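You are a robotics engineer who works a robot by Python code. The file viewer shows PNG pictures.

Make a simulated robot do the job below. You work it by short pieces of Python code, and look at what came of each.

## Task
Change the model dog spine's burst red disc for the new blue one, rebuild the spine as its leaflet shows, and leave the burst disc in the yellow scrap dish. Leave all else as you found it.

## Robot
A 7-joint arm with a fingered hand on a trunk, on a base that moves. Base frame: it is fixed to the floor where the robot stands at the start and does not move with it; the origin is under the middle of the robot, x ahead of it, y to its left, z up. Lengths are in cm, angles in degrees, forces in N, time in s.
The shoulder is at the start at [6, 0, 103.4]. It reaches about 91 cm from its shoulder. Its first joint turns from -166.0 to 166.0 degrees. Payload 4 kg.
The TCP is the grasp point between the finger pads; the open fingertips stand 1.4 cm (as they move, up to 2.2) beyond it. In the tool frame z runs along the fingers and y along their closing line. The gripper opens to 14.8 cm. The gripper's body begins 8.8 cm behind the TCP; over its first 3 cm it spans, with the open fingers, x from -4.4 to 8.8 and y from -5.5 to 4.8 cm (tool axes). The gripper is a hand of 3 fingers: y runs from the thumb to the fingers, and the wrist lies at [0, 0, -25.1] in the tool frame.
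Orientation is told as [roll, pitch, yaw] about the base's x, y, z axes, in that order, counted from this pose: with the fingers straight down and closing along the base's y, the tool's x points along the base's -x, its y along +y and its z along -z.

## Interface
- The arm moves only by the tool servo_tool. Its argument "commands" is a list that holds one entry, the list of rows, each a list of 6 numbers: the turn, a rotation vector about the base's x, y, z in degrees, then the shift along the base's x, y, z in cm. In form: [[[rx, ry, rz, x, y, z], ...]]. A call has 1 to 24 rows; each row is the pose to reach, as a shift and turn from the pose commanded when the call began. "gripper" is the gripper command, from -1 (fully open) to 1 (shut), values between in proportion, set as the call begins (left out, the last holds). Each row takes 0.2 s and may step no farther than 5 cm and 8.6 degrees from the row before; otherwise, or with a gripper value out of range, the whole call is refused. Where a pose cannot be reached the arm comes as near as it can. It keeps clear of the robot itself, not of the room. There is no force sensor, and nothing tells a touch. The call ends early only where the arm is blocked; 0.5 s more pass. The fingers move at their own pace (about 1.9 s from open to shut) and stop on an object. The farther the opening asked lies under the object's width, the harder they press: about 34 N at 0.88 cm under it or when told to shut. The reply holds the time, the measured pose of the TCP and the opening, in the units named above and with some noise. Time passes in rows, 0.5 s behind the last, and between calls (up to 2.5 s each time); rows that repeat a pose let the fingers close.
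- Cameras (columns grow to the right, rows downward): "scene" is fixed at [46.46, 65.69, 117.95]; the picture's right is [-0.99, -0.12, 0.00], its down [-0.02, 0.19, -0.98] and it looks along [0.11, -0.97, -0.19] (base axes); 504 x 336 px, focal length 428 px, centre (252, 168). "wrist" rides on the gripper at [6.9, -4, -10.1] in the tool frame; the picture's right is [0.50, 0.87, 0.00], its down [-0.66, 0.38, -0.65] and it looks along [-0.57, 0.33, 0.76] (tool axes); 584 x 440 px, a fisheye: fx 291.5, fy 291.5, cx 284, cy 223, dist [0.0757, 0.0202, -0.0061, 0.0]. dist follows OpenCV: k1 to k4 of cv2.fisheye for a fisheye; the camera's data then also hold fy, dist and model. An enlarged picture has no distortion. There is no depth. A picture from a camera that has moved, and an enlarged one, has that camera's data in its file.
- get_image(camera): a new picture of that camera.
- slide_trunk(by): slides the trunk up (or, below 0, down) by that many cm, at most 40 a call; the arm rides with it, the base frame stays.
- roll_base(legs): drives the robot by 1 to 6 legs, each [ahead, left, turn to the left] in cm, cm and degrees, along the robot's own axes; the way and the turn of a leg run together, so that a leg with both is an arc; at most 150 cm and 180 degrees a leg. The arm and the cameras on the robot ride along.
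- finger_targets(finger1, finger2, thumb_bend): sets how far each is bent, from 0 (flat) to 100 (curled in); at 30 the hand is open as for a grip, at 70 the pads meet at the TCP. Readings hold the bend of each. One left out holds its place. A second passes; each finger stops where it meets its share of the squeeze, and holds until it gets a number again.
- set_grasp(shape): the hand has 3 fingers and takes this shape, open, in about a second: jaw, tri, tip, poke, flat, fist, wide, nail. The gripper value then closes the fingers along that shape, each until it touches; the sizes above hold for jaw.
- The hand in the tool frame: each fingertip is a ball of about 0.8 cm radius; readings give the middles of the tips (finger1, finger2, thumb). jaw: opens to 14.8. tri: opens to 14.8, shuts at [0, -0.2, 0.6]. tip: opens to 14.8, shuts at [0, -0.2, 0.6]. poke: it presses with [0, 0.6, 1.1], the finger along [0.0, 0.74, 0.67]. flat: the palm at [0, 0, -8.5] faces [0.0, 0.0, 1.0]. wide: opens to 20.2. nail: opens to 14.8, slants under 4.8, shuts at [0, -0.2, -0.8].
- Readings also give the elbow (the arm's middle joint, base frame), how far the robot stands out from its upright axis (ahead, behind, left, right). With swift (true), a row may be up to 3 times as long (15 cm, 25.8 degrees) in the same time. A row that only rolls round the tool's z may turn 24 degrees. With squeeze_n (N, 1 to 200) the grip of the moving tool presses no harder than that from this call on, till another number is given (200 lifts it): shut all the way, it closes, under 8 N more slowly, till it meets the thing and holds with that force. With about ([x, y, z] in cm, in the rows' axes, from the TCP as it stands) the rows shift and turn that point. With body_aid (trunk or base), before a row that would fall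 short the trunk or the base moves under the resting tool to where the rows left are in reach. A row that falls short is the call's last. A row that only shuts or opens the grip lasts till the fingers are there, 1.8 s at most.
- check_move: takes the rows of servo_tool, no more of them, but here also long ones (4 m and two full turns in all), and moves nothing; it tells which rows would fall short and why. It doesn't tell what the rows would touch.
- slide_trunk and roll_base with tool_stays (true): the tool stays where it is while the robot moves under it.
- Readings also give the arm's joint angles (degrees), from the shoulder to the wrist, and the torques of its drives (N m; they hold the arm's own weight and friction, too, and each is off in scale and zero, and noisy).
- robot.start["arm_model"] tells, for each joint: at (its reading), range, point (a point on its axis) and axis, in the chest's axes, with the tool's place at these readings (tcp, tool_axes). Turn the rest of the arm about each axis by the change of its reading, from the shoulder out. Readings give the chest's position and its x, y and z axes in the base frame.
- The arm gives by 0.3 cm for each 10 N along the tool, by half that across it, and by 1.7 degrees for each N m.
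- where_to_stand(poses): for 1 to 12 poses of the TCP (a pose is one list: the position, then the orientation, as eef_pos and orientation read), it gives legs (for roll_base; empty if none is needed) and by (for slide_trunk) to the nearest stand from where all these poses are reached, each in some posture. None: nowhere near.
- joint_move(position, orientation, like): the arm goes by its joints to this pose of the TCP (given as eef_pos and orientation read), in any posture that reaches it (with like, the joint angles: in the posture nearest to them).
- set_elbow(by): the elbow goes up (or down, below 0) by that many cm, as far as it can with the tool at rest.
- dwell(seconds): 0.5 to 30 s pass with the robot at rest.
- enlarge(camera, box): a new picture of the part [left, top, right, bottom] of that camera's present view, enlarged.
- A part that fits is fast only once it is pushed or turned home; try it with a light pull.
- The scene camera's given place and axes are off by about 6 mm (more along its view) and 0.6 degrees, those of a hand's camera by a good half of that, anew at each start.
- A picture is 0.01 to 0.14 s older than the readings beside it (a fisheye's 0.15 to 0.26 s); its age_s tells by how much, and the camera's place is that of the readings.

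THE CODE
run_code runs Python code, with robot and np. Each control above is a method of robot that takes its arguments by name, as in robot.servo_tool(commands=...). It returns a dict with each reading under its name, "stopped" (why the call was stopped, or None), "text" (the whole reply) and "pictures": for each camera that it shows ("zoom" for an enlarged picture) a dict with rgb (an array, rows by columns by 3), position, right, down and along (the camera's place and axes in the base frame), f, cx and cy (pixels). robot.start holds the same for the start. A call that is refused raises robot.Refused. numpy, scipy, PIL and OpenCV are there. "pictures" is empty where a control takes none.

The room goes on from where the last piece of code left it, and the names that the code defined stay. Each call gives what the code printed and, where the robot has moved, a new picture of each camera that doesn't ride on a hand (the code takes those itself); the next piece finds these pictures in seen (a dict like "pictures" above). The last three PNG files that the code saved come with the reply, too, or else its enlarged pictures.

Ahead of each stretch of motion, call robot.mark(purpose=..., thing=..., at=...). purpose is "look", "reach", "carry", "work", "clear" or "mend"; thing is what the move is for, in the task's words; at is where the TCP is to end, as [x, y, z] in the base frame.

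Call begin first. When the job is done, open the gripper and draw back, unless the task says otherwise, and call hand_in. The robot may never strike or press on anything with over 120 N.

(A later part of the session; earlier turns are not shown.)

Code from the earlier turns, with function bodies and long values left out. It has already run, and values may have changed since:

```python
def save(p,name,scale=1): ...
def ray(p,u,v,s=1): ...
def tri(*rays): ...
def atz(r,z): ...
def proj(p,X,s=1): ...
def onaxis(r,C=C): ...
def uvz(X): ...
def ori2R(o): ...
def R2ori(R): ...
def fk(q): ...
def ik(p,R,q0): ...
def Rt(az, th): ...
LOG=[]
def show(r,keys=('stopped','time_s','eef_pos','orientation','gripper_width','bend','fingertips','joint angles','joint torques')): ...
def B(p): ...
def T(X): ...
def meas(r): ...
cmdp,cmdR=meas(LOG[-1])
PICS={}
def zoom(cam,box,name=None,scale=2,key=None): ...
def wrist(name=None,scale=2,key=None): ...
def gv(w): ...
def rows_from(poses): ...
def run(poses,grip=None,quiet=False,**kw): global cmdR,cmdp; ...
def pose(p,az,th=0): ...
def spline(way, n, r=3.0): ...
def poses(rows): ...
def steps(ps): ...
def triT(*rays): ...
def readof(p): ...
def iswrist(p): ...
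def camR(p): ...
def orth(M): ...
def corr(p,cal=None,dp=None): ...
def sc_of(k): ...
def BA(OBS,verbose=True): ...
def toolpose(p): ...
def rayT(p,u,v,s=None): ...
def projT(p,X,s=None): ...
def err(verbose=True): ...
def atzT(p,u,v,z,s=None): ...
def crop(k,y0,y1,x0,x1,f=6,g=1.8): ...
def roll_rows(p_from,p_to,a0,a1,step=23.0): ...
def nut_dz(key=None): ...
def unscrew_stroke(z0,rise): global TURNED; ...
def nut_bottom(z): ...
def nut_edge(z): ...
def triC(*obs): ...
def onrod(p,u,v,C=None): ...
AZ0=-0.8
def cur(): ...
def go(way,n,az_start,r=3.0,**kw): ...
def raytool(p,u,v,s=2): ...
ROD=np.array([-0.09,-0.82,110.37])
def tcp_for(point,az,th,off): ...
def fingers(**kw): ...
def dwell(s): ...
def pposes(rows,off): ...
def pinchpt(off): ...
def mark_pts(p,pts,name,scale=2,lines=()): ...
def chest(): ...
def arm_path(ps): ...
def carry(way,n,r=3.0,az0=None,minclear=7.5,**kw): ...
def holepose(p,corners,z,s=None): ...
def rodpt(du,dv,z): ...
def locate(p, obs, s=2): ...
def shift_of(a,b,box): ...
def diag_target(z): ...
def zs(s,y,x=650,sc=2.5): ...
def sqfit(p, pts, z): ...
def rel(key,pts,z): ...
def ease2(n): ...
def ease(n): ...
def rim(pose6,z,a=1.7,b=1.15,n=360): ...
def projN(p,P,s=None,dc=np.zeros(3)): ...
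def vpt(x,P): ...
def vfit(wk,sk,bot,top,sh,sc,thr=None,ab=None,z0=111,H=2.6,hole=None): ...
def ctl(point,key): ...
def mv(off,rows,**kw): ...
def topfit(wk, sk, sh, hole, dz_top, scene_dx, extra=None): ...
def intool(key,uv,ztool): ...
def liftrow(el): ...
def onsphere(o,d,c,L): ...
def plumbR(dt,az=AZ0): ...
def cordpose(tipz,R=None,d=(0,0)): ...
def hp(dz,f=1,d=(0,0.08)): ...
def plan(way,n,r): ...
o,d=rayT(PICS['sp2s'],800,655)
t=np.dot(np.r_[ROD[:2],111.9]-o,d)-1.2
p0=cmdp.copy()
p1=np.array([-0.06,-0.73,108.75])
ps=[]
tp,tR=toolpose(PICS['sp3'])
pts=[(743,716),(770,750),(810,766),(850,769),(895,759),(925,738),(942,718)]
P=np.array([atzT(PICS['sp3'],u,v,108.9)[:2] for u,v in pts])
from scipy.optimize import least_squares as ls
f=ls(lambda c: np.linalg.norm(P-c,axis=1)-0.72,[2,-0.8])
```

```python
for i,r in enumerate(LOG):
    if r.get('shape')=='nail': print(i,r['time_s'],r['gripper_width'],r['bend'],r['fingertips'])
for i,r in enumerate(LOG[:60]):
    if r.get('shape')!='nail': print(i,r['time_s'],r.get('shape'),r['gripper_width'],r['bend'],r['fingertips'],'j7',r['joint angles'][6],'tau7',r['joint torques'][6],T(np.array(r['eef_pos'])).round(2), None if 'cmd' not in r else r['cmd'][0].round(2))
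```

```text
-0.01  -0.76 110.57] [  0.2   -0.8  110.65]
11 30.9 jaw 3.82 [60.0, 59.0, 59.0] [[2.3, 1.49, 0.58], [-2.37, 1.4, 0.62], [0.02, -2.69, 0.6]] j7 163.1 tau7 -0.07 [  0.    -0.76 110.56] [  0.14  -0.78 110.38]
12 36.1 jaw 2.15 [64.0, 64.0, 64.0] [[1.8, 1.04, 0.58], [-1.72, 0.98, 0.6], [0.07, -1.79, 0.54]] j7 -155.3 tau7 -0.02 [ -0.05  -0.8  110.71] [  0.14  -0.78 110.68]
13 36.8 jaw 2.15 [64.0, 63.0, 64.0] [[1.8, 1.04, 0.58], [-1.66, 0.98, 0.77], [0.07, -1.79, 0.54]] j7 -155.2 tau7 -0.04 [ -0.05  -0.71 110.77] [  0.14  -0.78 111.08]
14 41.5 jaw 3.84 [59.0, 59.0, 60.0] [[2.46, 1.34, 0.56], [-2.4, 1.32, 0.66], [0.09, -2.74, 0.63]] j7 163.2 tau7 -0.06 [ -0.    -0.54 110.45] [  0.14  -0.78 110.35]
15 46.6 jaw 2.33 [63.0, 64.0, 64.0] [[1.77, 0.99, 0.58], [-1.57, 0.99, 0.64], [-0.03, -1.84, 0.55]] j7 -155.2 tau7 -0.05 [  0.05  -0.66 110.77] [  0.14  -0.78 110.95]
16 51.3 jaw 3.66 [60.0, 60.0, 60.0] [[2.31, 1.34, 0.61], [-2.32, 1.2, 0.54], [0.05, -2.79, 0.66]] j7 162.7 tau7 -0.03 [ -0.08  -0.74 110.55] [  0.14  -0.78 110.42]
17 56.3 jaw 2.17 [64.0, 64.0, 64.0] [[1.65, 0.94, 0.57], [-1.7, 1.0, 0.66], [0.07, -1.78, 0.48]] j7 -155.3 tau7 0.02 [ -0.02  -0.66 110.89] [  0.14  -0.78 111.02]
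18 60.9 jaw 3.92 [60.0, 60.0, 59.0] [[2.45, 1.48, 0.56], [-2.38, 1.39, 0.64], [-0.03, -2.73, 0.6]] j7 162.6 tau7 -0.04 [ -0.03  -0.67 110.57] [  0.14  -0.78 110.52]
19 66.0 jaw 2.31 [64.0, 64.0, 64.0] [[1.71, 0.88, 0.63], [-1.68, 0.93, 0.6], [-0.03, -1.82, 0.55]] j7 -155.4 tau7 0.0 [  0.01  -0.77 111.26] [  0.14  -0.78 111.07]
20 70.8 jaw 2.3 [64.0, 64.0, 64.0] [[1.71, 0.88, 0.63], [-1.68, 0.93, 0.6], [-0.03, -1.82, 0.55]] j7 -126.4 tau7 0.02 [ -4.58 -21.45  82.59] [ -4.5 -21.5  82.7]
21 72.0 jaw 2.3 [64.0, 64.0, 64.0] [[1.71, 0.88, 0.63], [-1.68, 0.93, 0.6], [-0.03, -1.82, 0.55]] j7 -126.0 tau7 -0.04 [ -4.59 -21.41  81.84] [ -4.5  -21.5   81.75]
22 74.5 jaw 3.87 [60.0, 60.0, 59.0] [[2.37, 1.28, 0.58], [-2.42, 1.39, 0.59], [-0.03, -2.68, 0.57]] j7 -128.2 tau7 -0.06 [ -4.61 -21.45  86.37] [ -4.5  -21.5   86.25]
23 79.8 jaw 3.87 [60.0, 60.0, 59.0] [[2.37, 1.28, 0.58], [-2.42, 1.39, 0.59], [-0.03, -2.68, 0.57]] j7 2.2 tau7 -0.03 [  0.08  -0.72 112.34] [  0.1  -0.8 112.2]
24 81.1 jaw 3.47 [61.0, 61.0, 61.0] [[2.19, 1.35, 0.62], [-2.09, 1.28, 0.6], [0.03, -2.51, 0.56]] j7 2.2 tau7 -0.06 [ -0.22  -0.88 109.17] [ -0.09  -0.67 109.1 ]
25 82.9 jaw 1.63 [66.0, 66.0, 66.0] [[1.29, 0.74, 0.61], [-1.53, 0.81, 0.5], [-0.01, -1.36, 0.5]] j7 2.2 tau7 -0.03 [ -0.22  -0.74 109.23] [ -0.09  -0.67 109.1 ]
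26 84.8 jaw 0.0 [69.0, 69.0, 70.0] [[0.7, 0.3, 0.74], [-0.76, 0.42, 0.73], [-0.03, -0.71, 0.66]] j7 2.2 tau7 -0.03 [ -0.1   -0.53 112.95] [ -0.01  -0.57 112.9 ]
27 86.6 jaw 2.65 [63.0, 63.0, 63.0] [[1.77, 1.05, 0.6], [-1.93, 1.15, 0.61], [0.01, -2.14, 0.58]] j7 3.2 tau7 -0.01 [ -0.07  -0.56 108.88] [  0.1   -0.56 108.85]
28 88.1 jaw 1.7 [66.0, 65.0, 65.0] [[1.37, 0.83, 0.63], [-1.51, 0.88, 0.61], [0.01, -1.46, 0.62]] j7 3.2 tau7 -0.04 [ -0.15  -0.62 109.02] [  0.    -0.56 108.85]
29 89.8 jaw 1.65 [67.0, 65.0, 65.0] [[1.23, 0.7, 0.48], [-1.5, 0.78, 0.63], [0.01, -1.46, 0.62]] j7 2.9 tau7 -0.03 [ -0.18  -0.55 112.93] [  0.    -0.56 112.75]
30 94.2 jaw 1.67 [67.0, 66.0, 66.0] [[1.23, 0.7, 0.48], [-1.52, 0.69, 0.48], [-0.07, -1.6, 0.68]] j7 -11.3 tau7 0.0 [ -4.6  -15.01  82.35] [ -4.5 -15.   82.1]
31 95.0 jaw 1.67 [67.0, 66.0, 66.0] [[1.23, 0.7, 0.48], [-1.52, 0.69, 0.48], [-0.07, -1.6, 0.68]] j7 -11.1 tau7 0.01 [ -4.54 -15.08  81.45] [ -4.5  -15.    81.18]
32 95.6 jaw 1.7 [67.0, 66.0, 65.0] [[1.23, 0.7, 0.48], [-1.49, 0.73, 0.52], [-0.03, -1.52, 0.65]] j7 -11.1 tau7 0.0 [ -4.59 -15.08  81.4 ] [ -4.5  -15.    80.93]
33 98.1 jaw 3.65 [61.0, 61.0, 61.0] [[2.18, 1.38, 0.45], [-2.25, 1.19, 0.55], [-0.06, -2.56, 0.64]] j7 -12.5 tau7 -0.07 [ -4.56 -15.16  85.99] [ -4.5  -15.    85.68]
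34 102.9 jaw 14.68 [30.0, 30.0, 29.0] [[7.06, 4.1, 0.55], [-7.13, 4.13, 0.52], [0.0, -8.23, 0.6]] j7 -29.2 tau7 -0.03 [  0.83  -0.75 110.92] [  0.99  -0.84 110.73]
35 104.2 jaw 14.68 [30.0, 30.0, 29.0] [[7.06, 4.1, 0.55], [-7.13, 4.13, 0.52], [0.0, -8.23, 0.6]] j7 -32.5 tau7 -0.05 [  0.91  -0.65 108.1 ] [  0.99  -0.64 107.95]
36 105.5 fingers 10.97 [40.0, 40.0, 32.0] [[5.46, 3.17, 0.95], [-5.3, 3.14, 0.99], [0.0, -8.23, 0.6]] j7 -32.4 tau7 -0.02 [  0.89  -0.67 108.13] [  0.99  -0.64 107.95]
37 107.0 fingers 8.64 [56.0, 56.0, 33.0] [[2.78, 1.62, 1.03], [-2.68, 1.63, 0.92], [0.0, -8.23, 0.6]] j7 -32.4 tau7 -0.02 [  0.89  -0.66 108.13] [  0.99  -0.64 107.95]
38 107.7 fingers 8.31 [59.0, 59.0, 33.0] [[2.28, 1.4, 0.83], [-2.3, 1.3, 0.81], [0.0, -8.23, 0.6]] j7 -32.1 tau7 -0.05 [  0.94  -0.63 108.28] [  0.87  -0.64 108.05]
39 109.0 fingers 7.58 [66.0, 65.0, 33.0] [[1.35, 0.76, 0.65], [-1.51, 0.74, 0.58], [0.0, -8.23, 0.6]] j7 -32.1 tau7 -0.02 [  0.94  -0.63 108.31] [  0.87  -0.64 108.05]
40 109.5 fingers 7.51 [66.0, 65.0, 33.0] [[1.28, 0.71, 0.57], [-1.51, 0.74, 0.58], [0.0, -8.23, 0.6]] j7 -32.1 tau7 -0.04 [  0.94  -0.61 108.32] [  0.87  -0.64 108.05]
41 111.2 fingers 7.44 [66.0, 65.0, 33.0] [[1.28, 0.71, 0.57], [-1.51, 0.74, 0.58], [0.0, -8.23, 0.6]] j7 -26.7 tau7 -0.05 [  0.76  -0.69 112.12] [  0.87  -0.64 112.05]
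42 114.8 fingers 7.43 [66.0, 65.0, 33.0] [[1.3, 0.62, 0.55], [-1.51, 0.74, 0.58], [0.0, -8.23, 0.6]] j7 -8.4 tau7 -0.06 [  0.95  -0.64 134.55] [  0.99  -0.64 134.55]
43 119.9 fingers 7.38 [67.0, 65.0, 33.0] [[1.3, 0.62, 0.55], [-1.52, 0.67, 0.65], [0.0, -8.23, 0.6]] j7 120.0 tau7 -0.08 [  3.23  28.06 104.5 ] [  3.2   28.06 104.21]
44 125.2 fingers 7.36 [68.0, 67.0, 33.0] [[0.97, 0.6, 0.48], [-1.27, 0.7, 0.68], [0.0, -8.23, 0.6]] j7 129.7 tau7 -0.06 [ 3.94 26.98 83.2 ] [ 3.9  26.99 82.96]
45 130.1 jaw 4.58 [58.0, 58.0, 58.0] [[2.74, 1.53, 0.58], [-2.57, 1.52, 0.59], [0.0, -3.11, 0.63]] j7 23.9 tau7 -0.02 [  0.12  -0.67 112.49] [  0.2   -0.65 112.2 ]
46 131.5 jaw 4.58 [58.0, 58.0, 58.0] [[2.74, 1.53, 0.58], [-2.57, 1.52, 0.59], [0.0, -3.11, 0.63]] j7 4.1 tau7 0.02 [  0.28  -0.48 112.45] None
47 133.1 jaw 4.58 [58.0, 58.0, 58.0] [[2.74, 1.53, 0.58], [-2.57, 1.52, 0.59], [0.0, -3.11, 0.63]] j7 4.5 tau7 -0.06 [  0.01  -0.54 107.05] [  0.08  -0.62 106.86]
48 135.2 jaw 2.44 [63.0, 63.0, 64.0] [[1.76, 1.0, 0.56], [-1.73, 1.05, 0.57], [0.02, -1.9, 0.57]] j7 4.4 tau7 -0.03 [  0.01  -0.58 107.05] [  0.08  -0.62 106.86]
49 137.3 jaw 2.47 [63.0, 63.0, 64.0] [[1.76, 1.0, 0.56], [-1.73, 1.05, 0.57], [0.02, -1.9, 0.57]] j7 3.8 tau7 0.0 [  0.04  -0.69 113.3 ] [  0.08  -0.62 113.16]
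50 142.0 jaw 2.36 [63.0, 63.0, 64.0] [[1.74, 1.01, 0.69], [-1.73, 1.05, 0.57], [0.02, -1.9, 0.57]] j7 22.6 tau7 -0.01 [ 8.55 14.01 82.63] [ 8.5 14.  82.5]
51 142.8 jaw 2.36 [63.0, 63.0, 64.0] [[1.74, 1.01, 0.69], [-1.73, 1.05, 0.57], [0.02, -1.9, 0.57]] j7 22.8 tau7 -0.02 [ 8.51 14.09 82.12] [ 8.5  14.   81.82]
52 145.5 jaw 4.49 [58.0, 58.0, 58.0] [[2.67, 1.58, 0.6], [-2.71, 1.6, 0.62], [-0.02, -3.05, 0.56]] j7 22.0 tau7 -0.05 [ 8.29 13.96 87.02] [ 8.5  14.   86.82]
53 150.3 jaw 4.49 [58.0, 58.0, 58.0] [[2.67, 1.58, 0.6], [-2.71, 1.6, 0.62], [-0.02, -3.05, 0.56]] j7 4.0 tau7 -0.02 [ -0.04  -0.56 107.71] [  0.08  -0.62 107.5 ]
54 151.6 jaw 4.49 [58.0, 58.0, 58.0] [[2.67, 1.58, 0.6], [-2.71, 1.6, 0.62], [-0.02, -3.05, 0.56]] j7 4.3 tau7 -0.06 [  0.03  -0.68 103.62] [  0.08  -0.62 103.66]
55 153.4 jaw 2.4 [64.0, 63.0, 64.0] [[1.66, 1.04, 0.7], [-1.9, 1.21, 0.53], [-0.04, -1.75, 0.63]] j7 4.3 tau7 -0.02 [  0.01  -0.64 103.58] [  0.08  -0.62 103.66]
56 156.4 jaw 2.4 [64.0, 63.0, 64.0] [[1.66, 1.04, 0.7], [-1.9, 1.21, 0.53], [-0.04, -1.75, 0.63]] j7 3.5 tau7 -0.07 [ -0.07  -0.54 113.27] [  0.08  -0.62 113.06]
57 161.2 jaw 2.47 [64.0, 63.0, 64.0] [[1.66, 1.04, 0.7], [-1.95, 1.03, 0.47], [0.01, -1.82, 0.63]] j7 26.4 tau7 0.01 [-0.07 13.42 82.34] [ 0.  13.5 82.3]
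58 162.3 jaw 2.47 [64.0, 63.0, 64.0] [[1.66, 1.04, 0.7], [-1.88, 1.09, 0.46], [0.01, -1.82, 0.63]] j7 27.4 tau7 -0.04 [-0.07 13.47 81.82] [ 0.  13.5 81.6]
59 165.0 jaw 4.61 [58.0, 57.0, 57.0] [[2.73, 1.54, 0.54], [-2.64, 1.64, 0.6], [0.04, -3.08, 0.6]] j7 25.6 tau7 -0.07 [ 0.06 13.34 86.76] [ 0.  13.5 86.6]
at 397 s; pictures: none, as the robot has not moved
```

```python
for i,r in enumerate(LOG):
    if r.get('shape')=='nail' and i>len(LOG)-14: print(i,r['time_s'],r['gripper_width'],r['bend'],r['fingertips'])
for i,r in enumerate(LOG[:11]):
    print(i,r['time_s'],r.get('shape'),r['gripper_width'],r['bend'],r['fingertips'],'q',r['joint angles'],'tau7',r['joint torques'][6],T(np.array(r['eef_pos'])).round(2), None if 'cmd' not in r else r['cmd'][0].round(2))
print(LOG[21]['joint angles'],LOG[19]['joint angles'])
print(robot.start['arm_model'])
```

```text
153 381.9 14.44 [31.0, 31.0, 31.0] [[6.96, 4.03, 0.63], [-7.03, 4.04, 0.66], [-0.01, -8.33, 0.53]]
154 384.0 4.16 [67.0, 67.0, 50.0] [[1.96, 1.07, -0.88], [-1.99, 1.19, -0.78], [-0.01, -2.8, -0.81]]
155 385.9 2.81 [68.0, 68.0, 56.0] [[1.96, 1.07, -0.88], [-1.93, 1.05, -0.82], [0.03, -2.21, -0.81]]
156 386.6 2.81 [68.0, 68.0, 56.0] [[1.96, 1.07, -0.88], [-1.93, 1.05, -0.82], [0.03, -2.21, -0.81]]
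157 387.1 2.81 [68.0, 68.0, 56.0] [[1.96, 1.07, -0.88], [-1.93, 1.05, -0.82], [0.03, -2.21, -0.81]]
158 388.2 1.88 [72.0, 71.0, 58.0] [[1.32, 0.73, -0.91], [-1.39, 0.73, -0.94], [0.08, -1.6, -0.96]]
159 389.8 1.88 [71.0, 71.0, 58.0] [[1.4, 0.67, -0.85], [-1.39, 0.73, -0.94], [0.08, -1.6, -0.96]]
160 394.4 1.74 [71.0, 71.0, 58.0] [[1.4, 0.67, -0.85], [-1.43, 0.66, -0.96], [0.08, -1.6, -0.96]]
161 396.6 1.74 [71.0, 71.0, 58.0] [[1.4, 0.67, -0.85], [-1.43, 0.66, -0.96], [0.08, -1.6, -0.96]]
0 2.1 jaw 14.81 [30.0, 30.0, 30.0] [[7.17, 4.12, 0.57], [-7.13, 4.04, 0.55], [-0.1, -8.19, 0.58]] q [30.0, -13.7, -36.0, 114.1, -8.2, 77.2, -153.4] tau7 -0.02 [-40.55 -26.48 107.93] None
1 7.2 jaw 9.08 [46.0, 46.0, 46.0] [[4.55, 2.67, 0.52], [-4.56, 2.7, 0.56], [0.02, -5.32, 0.63]] q [14.0, 10.5, 7.4, 73.8, -1.3, 96.1, 42.9] tau7 -0.07 [ -8.19  -3.86 117.45] [ -8.   -4.  117.5]
2 11.7 jaw 5.16 [56.0, 56.0, 56.0] [[2.83, 1.68, 0.61], [-2.97, 1.68, 0.62], [-0.05, -3.26, 0.54]] q [0.5, 25.5, -4.7, 58.5, 2.2, 96.3, 163.2] tau7 -0.07 [  0.47  -0.99 114.05] [  0.46  -1.01 114.  ]
3 13.3 jaw 5.16 [56.0, 56.0, 56.0] [[2.83, 1.68, 0.61], [-2.97, 1.68, 0.62], [-0.05, -3.26, 0.54]] q [-0.2, 23.4, -4.9, 68.6, 2.1, 88.4, 163.3] tau7 0.02 [ -0.09  -0.64 110.22] [  0.03  -0.74 110.28]
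4 14.6 jaw 2.26 [63.0, 63.0, 64.0] [[1.68, 1.02, 0.57], [-1.81, 1.1, 0.57], [0.06, -2.04, 0.64]] q [-0.2, 23.4, -5.0, 68.0, 2.1, 88.9, 163.3] tau7 -0.03 [ -0.02  -0.84 110.63] [  0.03  -0.74 110.53]
5 16.1 jaw 2.32 [65.0, 65.0, 64.0] [[1.33, 1.35, 0.48], [-1.74, 0.45, 0.53], [0.02, -1.77, 0.46]] q [2.5, 23.1, -0.6, 68.6, 0.3, 88.3, 134.9] tau7 -0.33 [ -0.14  -0.6  110.58] [  0.03  -0.74 110.54]
6 17.8 jaw 0.32 [77.0, 82.0, 77.0] [[0.57, -1.63, -0.4], [1.82, 0.84, -1.31], [-0.07, 0.76, -0.74]] q [4.3, 23.1, 2.0, 68.4, -0.6, 88.4, 117.3] tau7 -0.04 [ -0.07  -0.64 110.54] [  0.03  -0.74 110.54]
7 19.9 jaw 4.52 [58.0, 58.0, 58.0] [[2.72, 1.5, 0.54], [-2.62, 1.6, 0.66], [0.01, -3.14, 0.62]] q [4.1, 22.7, 1.8, 69.8, -0.5, 87.4, 117.4] tau7 -0.02 [ -0.22  -0.52 110.1 ] [  0.03  -0.74 110.03]
8 21.2 jaw 2.16 [64.0, 63.0, 64.0] [[1.69, 0.98, 0.6], [-1.83, 1.1, 0.58], [0.0, -1.82, 0.56]] q [4.1, 23.2, 1.8, 68.7, -0.5, 88.0, 117.3] tau7 -0.03 [  0.09  -0.65 110.37] [  0.2   -0.8  110.28]
9 24.1 jaw 2.19 [64.0, 64.0, 64.0] [[1.7, 0.92, 0.57], [-1.55, 1.05, 0.59], [0.0, -1.82, 0.56]] q [23.7, 26.0, 32.6, 68.3, -13.6, 89.7, -54.4] tau7 -0.08 [ -0.09  -0.81 110.45] [  0.2  -0.8 110.4]
10 26.1 jaw 2.14 [64.0, 63.0, 64.0] [[1.55, 1.04, 0.61], [-1.69, 1.03, 0.64], [0.0, -1.81, 0.55]] q [35.1, 31.0, 53.6, 68.3, -24.3, 92.1, -154.8] tau7 -0.05 [ -0.01  -0.76 110.57] [  0.2   -0.8  110.65]
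[50.2, 44.4, 32.4, 94.3, -29.7, 49.9, -126.0] [34.4, 30.9, 53.4, 66.9, -24.4, 93.2, -155.4]
{'at': [30.04, -13.75, -35.98, 114.12, -8.25, 77.16, -153.4], 'range': [[-164.0, 164.0], [-84.0, 118.0], [-147.0, 147.0], [2.0, 147.0], [-164.0, 164.0], [-115.0, 115.0], [-172.0, 172.0]], 'point': [[6.0, 0.0, -16.17], [6.01, 0.0, 0.02], [3.93, 1.2, 9.83], [0.49, 0.71, 33.42], [4.9, -9.26, 34.65], [14.51, -28.44, 29.78], [14.51, -28.45, 22.78]], 'axis': [[-0.0001, 0.0, -1.0], [0.5006, 0.8657, 0.0], [-0.2057, 0.119, 0.9714], [0.8991, 0.4149, 0.1396], [0.4367, -0.8719, -0.2215], [0.8941, 0.4479, -0.0004], [0.0, -0.0009, -1.0]], 'slides': [False, False, False, False, False, False, False], 'tcp': [14.51, -28.46, 4.71], 'tool_axes': [[-1.0, -0.0002, 0.0], [-0.0002, 1.0, -0.0009], [0.0, -0.0009, -1.0]]}
at 397 s; pictures: none, as the robot has not moved
```

```python
p0=cmdp.copy()
r=run([pose(p0+[0,0,-dz],AZ0) for dz in (0.25,0.48,0.58)])
z=zoom('scene',[190,102,242,137],'z1.png',2.5,'sp4s')
print('nut',atzT(PICS['sp1'],284,965,81.8))
p0=cmdp.copy()
robot.mark(purpose='clear',thing='black spacer',at=[float(x) for x in B(p0+[0,0,4.3])])
ps=[pose(p0,AZ0)]*3+[pose(p0+[0,0,4.3*s],AZ0) for s in ease(6)]
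r=run(ps,grip=gv(3.1))
z=zoom('scene',[190,102,242,137],'z2.png',2.5,'sp5s')
z=zoom('wrist',[215,110,375,270],'z3.png',2,'sp5')
```

```text
stopped None t 397.5 tcp [ -0.21  -0.75 108.41] err [-0.15 -0.02  0.24] rot err [ 0.   0.1 -0.1] w 1.81
   bend [71.0, 71.0, 58.0] tips [[1.52, 0.72, -0.82], [-1.43, 0.66, -0.96], [0.08, -1.6, -0.96]] q [-34.1, 33.8, -61.9, 72.9, 29.4, 89.7, -22.9] tau [0.36, -12.5, -2.98, -5.37, 0.03, -0.07, -0.01] chest z 103.43
nut [ -4.6  -21.88  81.8 ]
stopped None t 400.6 tcp [ -0.27  -0.6  112.74] err [-0.21  0.13  0.27] rot err [ 0.   0.1 -0.1] w 2.97
   bend [67.0, 67.0, 55.0] tips [[2.01, 1.07, -0.78], [-2.02, 1.13, -0.8], [-0.01, -2.28, -0.74]] q [-31.7, 33.7, -62.5, 64.3, 29.8, 97.5, -21.5] tau [0.36, -13.33, -3.0, -5.34, 0.02, 0.0, -0.05] chest z 103.4
at 401 s; pictures: scene, z1.png, z2.png, z3.png
```

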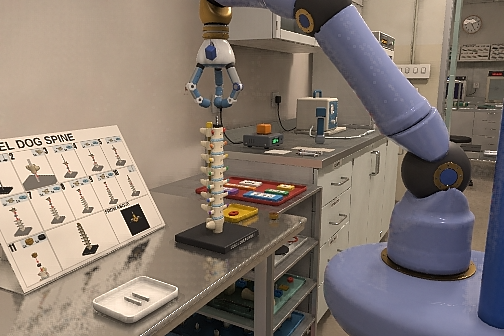

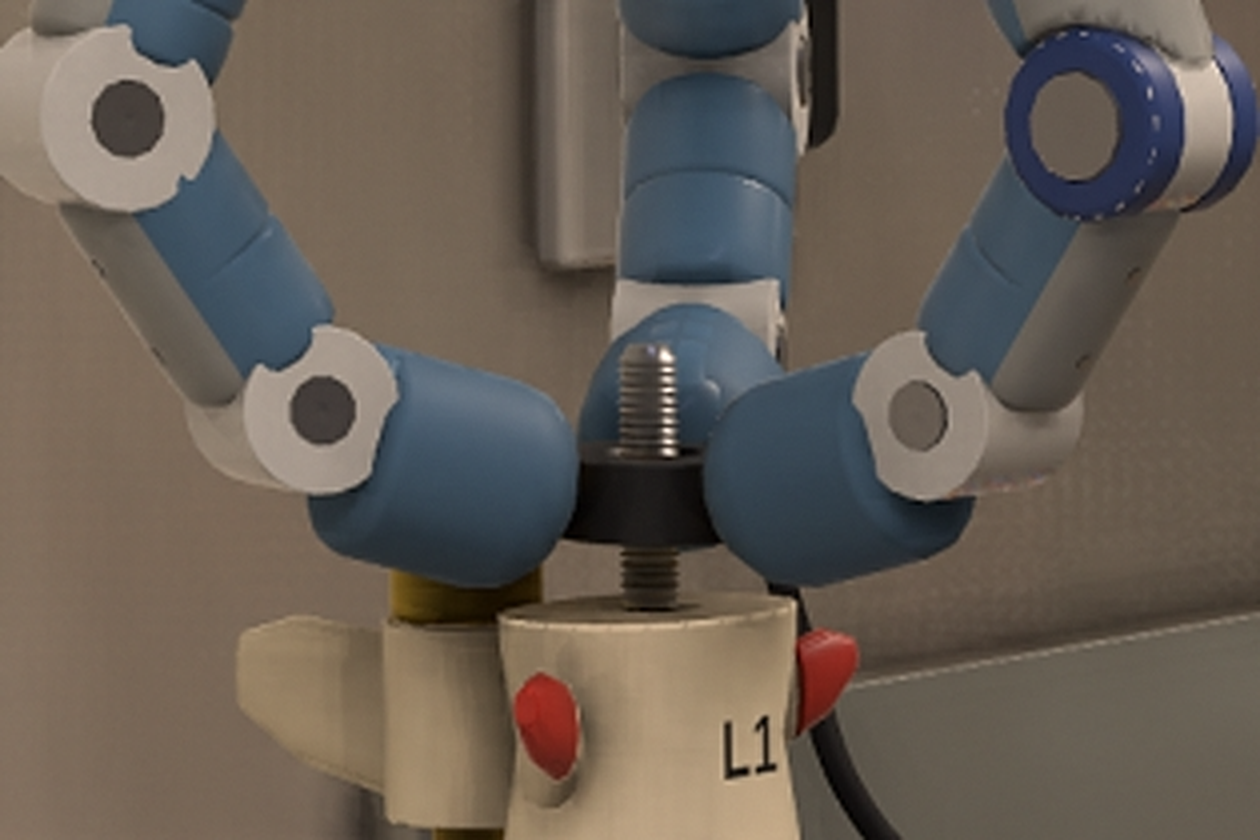

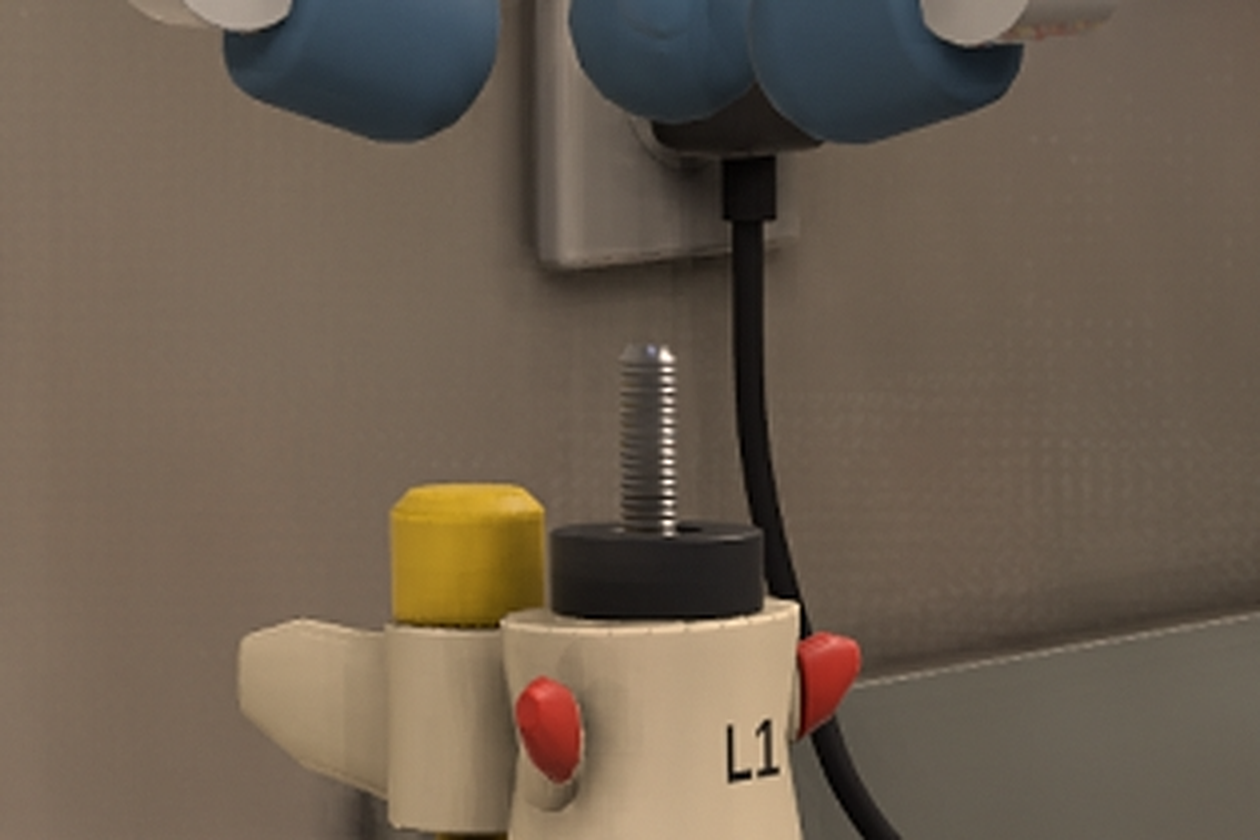

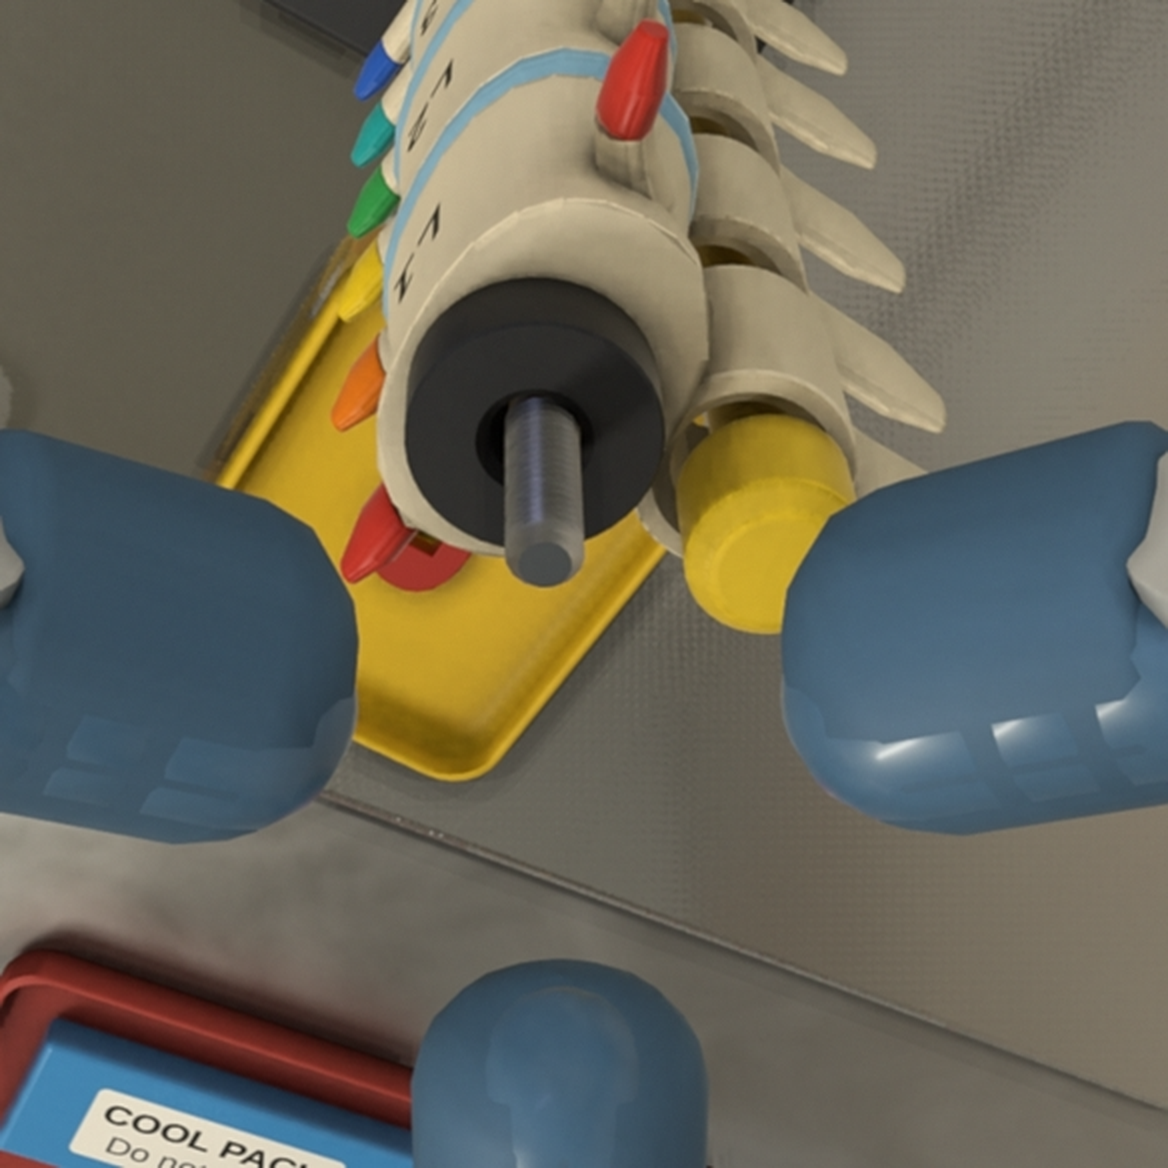

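```python
robot.mark(purpose='reach',thing='brass nut',at=[float(x) for x in B(np.array([-4.5,-21.5,81.7]))])
way=[[-1.5,-8.0,113.2,22,0],[-4.3,-20.0,104,70,0],[-4.55,-21.45,90,115,0],[-4.55,-21.45,84.6,120,0]]
ps=plan(way,24,[5,6,3])
r=robot.set_grasp(shape='jaw'); LOG.append(r); print(r['stopped'],r['gripper_width'])
r=carry(way,24,r=[5,6,3],minclear=3,grip=gv(3.8))
z=zoom('scene',[244,196,300,233],'z2.png',2.5,'n1s')
z=zoom('wrist',[200,90,380,270],'z1.png',2,'n1')
print(toolpose(PICS['n1']))
```

```text
(np.float64(2.22), np.float64(6.95)) 11.107415886196105 [   7.   41.  -30.   93.   25.   53. -166.] every row is in reach
fingertips at the last pose, as now bent (base frame): [[51.2, -50.5, 85.5], [55.2, -50.1, 85.5], [53.5, -53.7, 85.5]]
None 14.13
steps (np.float64(2.22), np.float64(6.95)) clear 11.1 q end [   7.   41.  -30.   93.   25.   53. -166.] every row is in reach
stopped None t 406.7 tcp [ -4.53 -21.43  84.75] err [0.02 0.02 0.15] rot err [-0.15  0.26 -0.2 ] w 3.95
   bend [60.0, 60.0, 59.0] tips [[2.33, 1.39, 0.51], [-2.29, 1.44, 0.56], [0.05, -2.66, 0.59]] q [9.8, 39.7, -25.1, 93.0, 20.1, 52.0, -162.5] tau [0.95, -15.19, -1.8, -5.21, 0.1, -0.13, -0.07] chest z 103.31
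(array([ -4.55, -21.46,  84.79]), array([[-0.87, -0.5 , -0.  ],
       [-0.5 ,  0.87,  0.  ],
       [ 0.  ,  0.  , -1.  ]]))
at 407 s; pictures: scene, z2.png, z1.png
```

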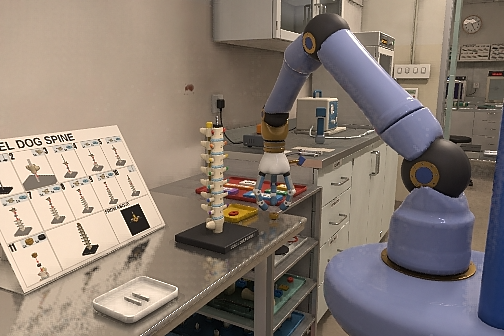

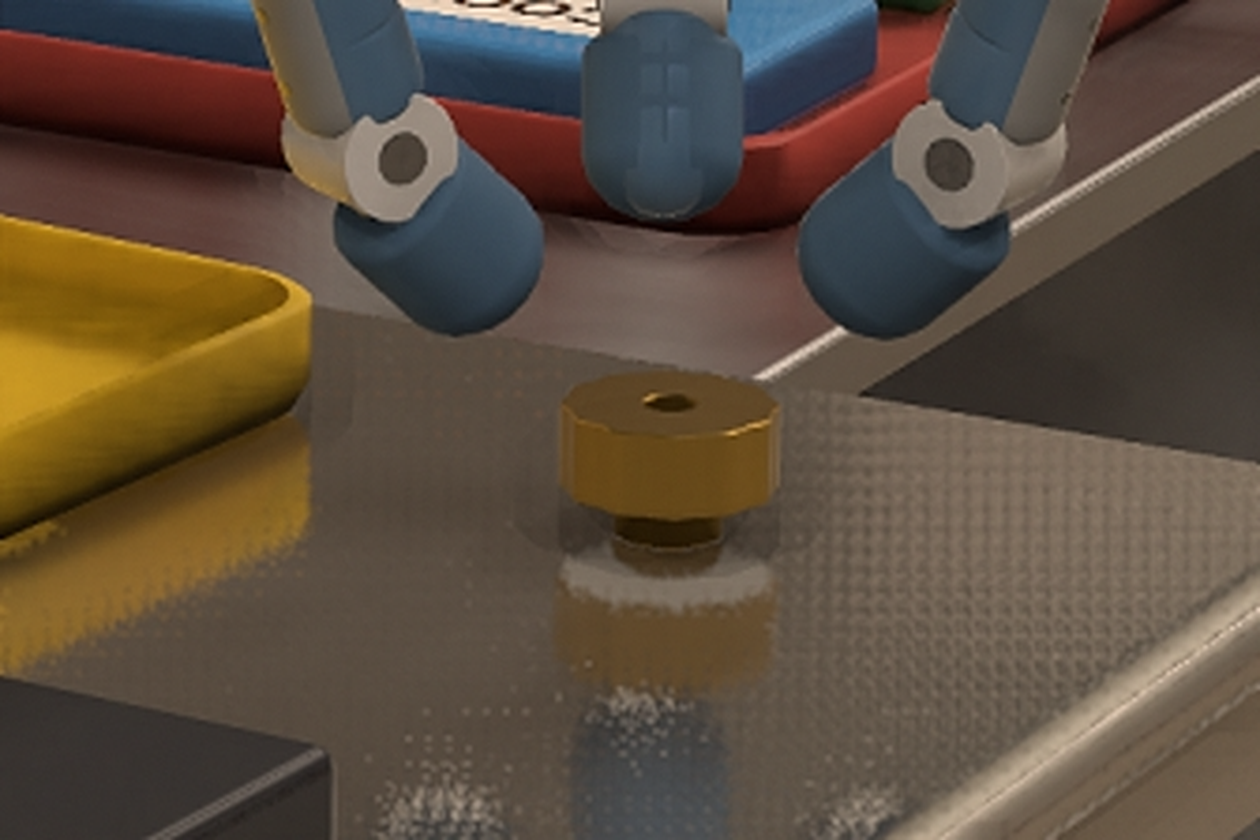

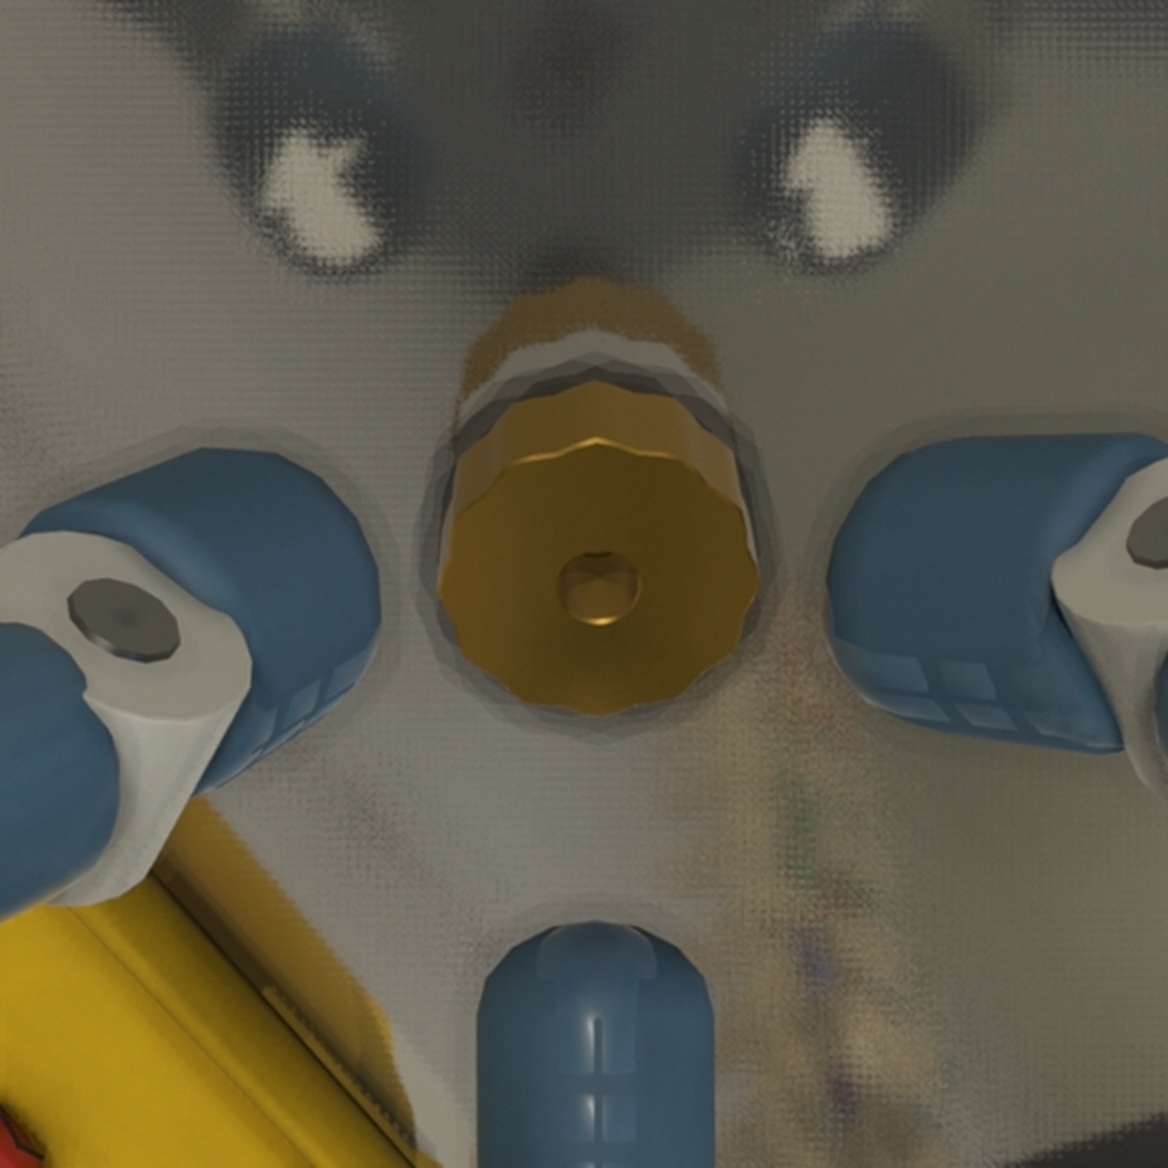

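```python
x,e=triC(('n1',599,588),('n1s',669,402)); print(x,e)
print(atzT(PICS['n1'],599,588,81.8),atzT(PICS['n1'],439,588,81.8),atzT(PICS['n1'],760,580,81.8))
tp,tR=toolpose(PICS['n1']); print(tR.T@(atzT(PICS['n1'],599,588,81.8)-tp))
print(triC(('n1',599,588),('sp1',284,965)))
c=x[:2]
for uv in [(668,437),(668,520),(668,549)]:
    o,d=rayT(PICS['n1s'],*uv); rr=1.45 if uv[1]<530 else 0.7
    t=(np.dot(c-o[:2],d[:2])/np.dot(d[:2],d[:2]))-rr/np.linalg.norm(d[:2]); print(uv,o+d*t)
```

```text
[ -4.66 -21.51  81.8 ] [0.03 0.03]
[ -4.63 -21.5   81.8 ] [ -3.44 -22.21  81.8 ] [ -5.87 -20.86  81.8 ]
[ 0.09 -0.    2.99]
(array([ -4.69, -21.63,  82.03]), array([0.01, 0.01]))
(668, 437) [ -5.36 -20.25  81.78]
(668, 520) [ -5.38 -20.25  80.7 ]
(668, 549) [ -5.03 -20.92  80.07]
at 407 s; pictures: none, as the robot has not moved
```

```python
p0=cmdp.copy(); p1=np.array([-4.63,-21.49,81.6])
r=run([pose(p0+(p1-p0)*s,120) for s in ease(6)])
r=run([pose(p1,120)]*2,grip=1,squeeze_n=10)
z=zoom('scene',[250,200,300,233],'z2.png',2.5,'n2s')
z=zoom('wrist',[200,110,380,290],'z1.png',2,'n2')
print(toolpose(PICS['n2']))
```

```text
stopped None t 408.2 tcp [ -4.69 -21.43  81.68] err [-0.06  0.06  0.08] rot err [-0.1   0.17 -0.2 ] w 3.95
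   bend [60.0, 60.0, 59.0] tips [[2.33, 1.39, 0.51], [-2.29, 1.44, 0.56], [0.05, -2.66, 0.59]] q [13.9, 41.7, -19.3, 93.9, 17.3, 47.5, -160.5] tau [0.59, -16.04, -1.37, -5.34, 0.05, -0.09, -0.03] chest z 103.34
stopped None t 410.0 tcp [ -4.67 -21.43  81.7 ] err [-0.04  0.06  0.1 ] rot err [-0.1   0.17 -0.2 ] w 2.52
   bend [64.0, 64.0, 63.0] tips [[1.71, 0.9, 0.46], [-1.64, 0.91, 0.49], [0.04, -1.87, 0.48]] q [13.9, 41.7, -19.3, 93.8, 17.3, 47.5, -160.5] tau [0.43, -16.36, -1.42, -5.44, 0.01, -0.04, -0.03] chest z 103.34
(array([ -4.64, -21.58,  81.82]), array([[-0.87, -0.5 , -0.  ],
       [-0.5 ,  0.87,  0.  ],
       [ 0.  ,  0.  , -1.  ]]))
at 410 s; pictures: scene, z2.png, z1.png
```

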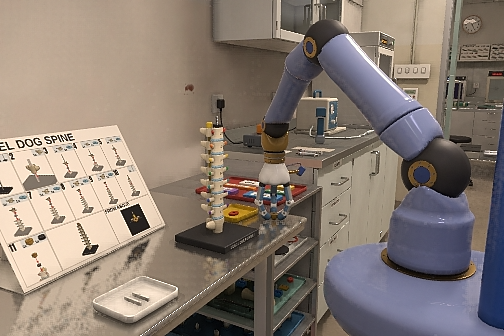

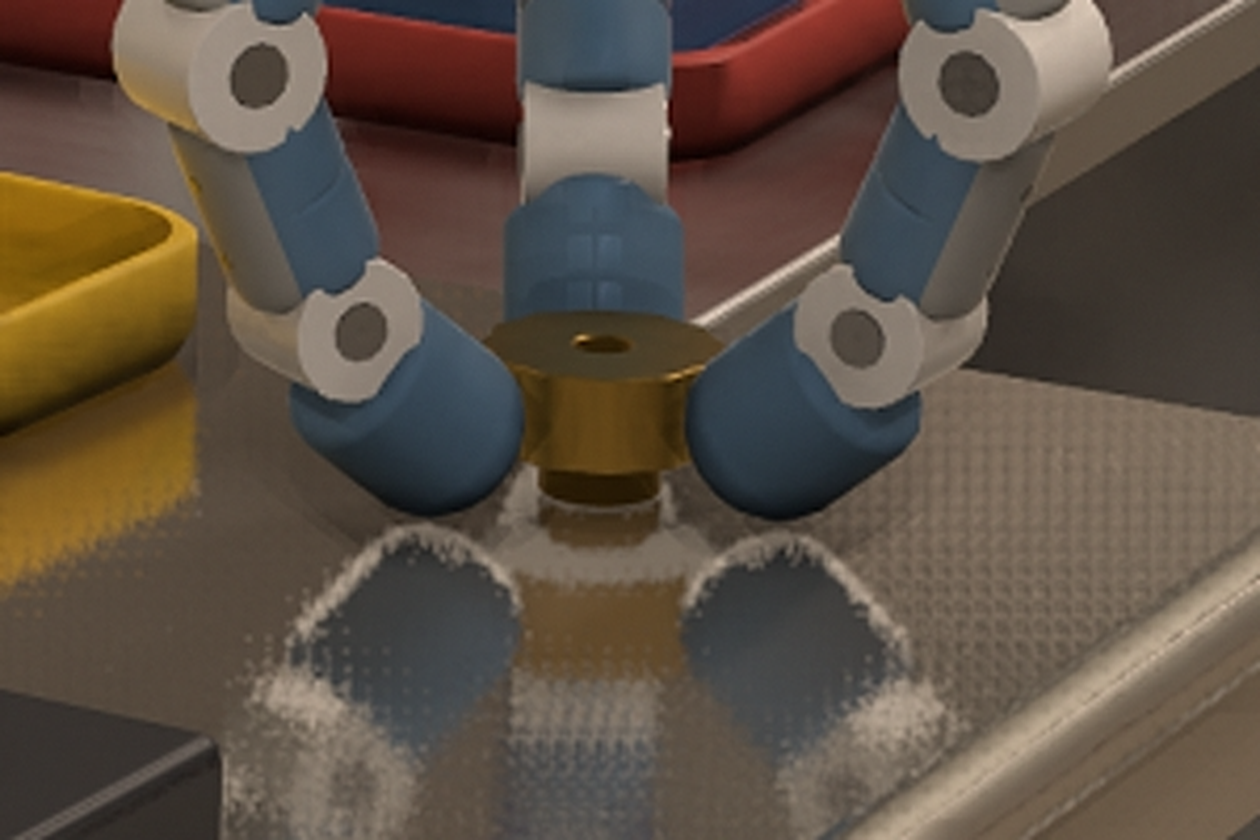

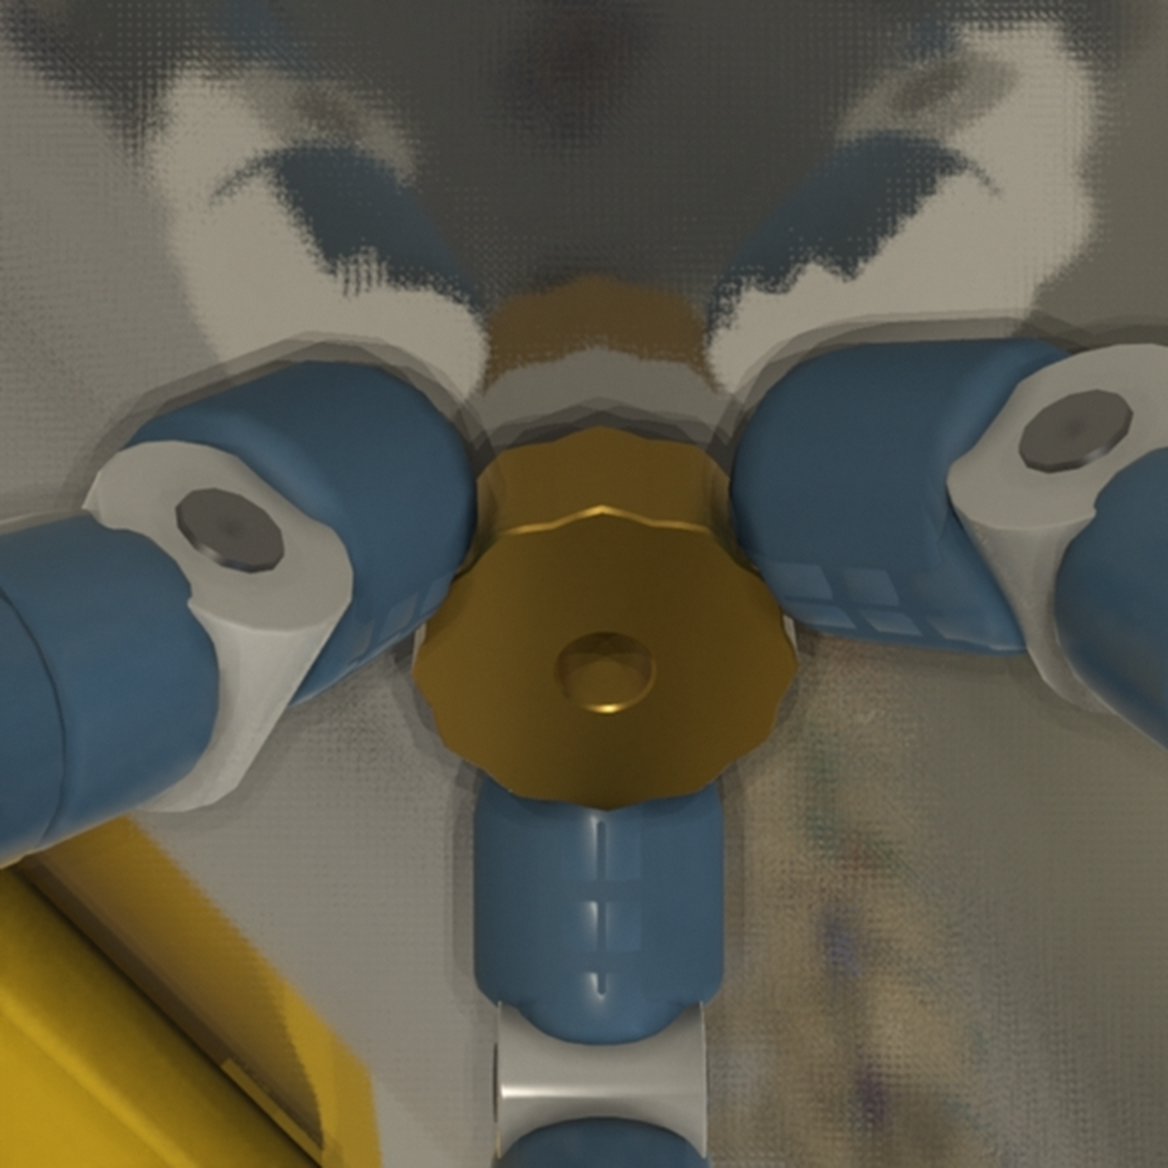

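```python
robot.mark(purpose='carry',thing='brass nut',at=[float(x) for x in B(np.array([-0.05,-0.75,110.6]))])
way=[[-4.6,-21.4,87,120,0],[-3.8,-16.5,104,120,0],[-2.0,-9.5,113.4,120,0],[-0.05,-0.75,113.7,120,0],[-0.05,-0.75,112.35,120,0]]
ps=plan(way,24,[3,5,4,1.0])
r=carry(way,24,r=[3,5,4,1.0],minclear=3)
z=zoom('scene',[190,88,242,123],'z2.png',2.5,'n3s')
z=zoom('wrist',[215,110,375,270],'z1.png',2,'n3')
print(toolpose(PICS['n3']))
```

```text
(np.float64(8.64), np.float64(24.75)) 5.225918042929366 [  -9.  118. -147.  109. -164.  115. -129.] would fall short: row 5, 6, 7, 8, 9, 10 (row 5: joint 7 at its end (1 is at the shoulder); short by 0.1 cm and 8.0 degrees; another posture of the arm reaches the last pose; with body_aid the robot looks for a place from which the rows are in reach)
fingertips at the last pose, as now bent (base fra
steps (np.float64(2.34), np.float64(0.0)) clear 11.0 q end [  -9.   24.  -20.   65.    8.   92. -129.] every row is in reach
stopped None t 415.0 tcp [ -0.04  -0.84 112.48] err [ 0.01 -0.09  0.13] rot err [-0.15  0.26 -0.2 ] w 0.0
   bend [70.0, 70.0, 70.0] tips [[0.65, 0.38, 0.69], [-0.64, 0.48, 0.67], [0.04, -0.52, 0.63]] q [-9.2, 24.7, -19.6, 63.9, 8.1, 92.8, -128.4] tau [0.31, -14.26, -0.63, -6.21, -0.03, -0.07, -0.02] chest z 103.39
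(array([ -0.01,  -0.92, 112.68]), array([[-0.87, -0.5 , -0.  ],
       [-0.5 ,  0.87,  0.  ],
       [ 0.  ,  0.  , -1.  ]]))
at 415 s; pictures: scene, z2.png, z1.png
```

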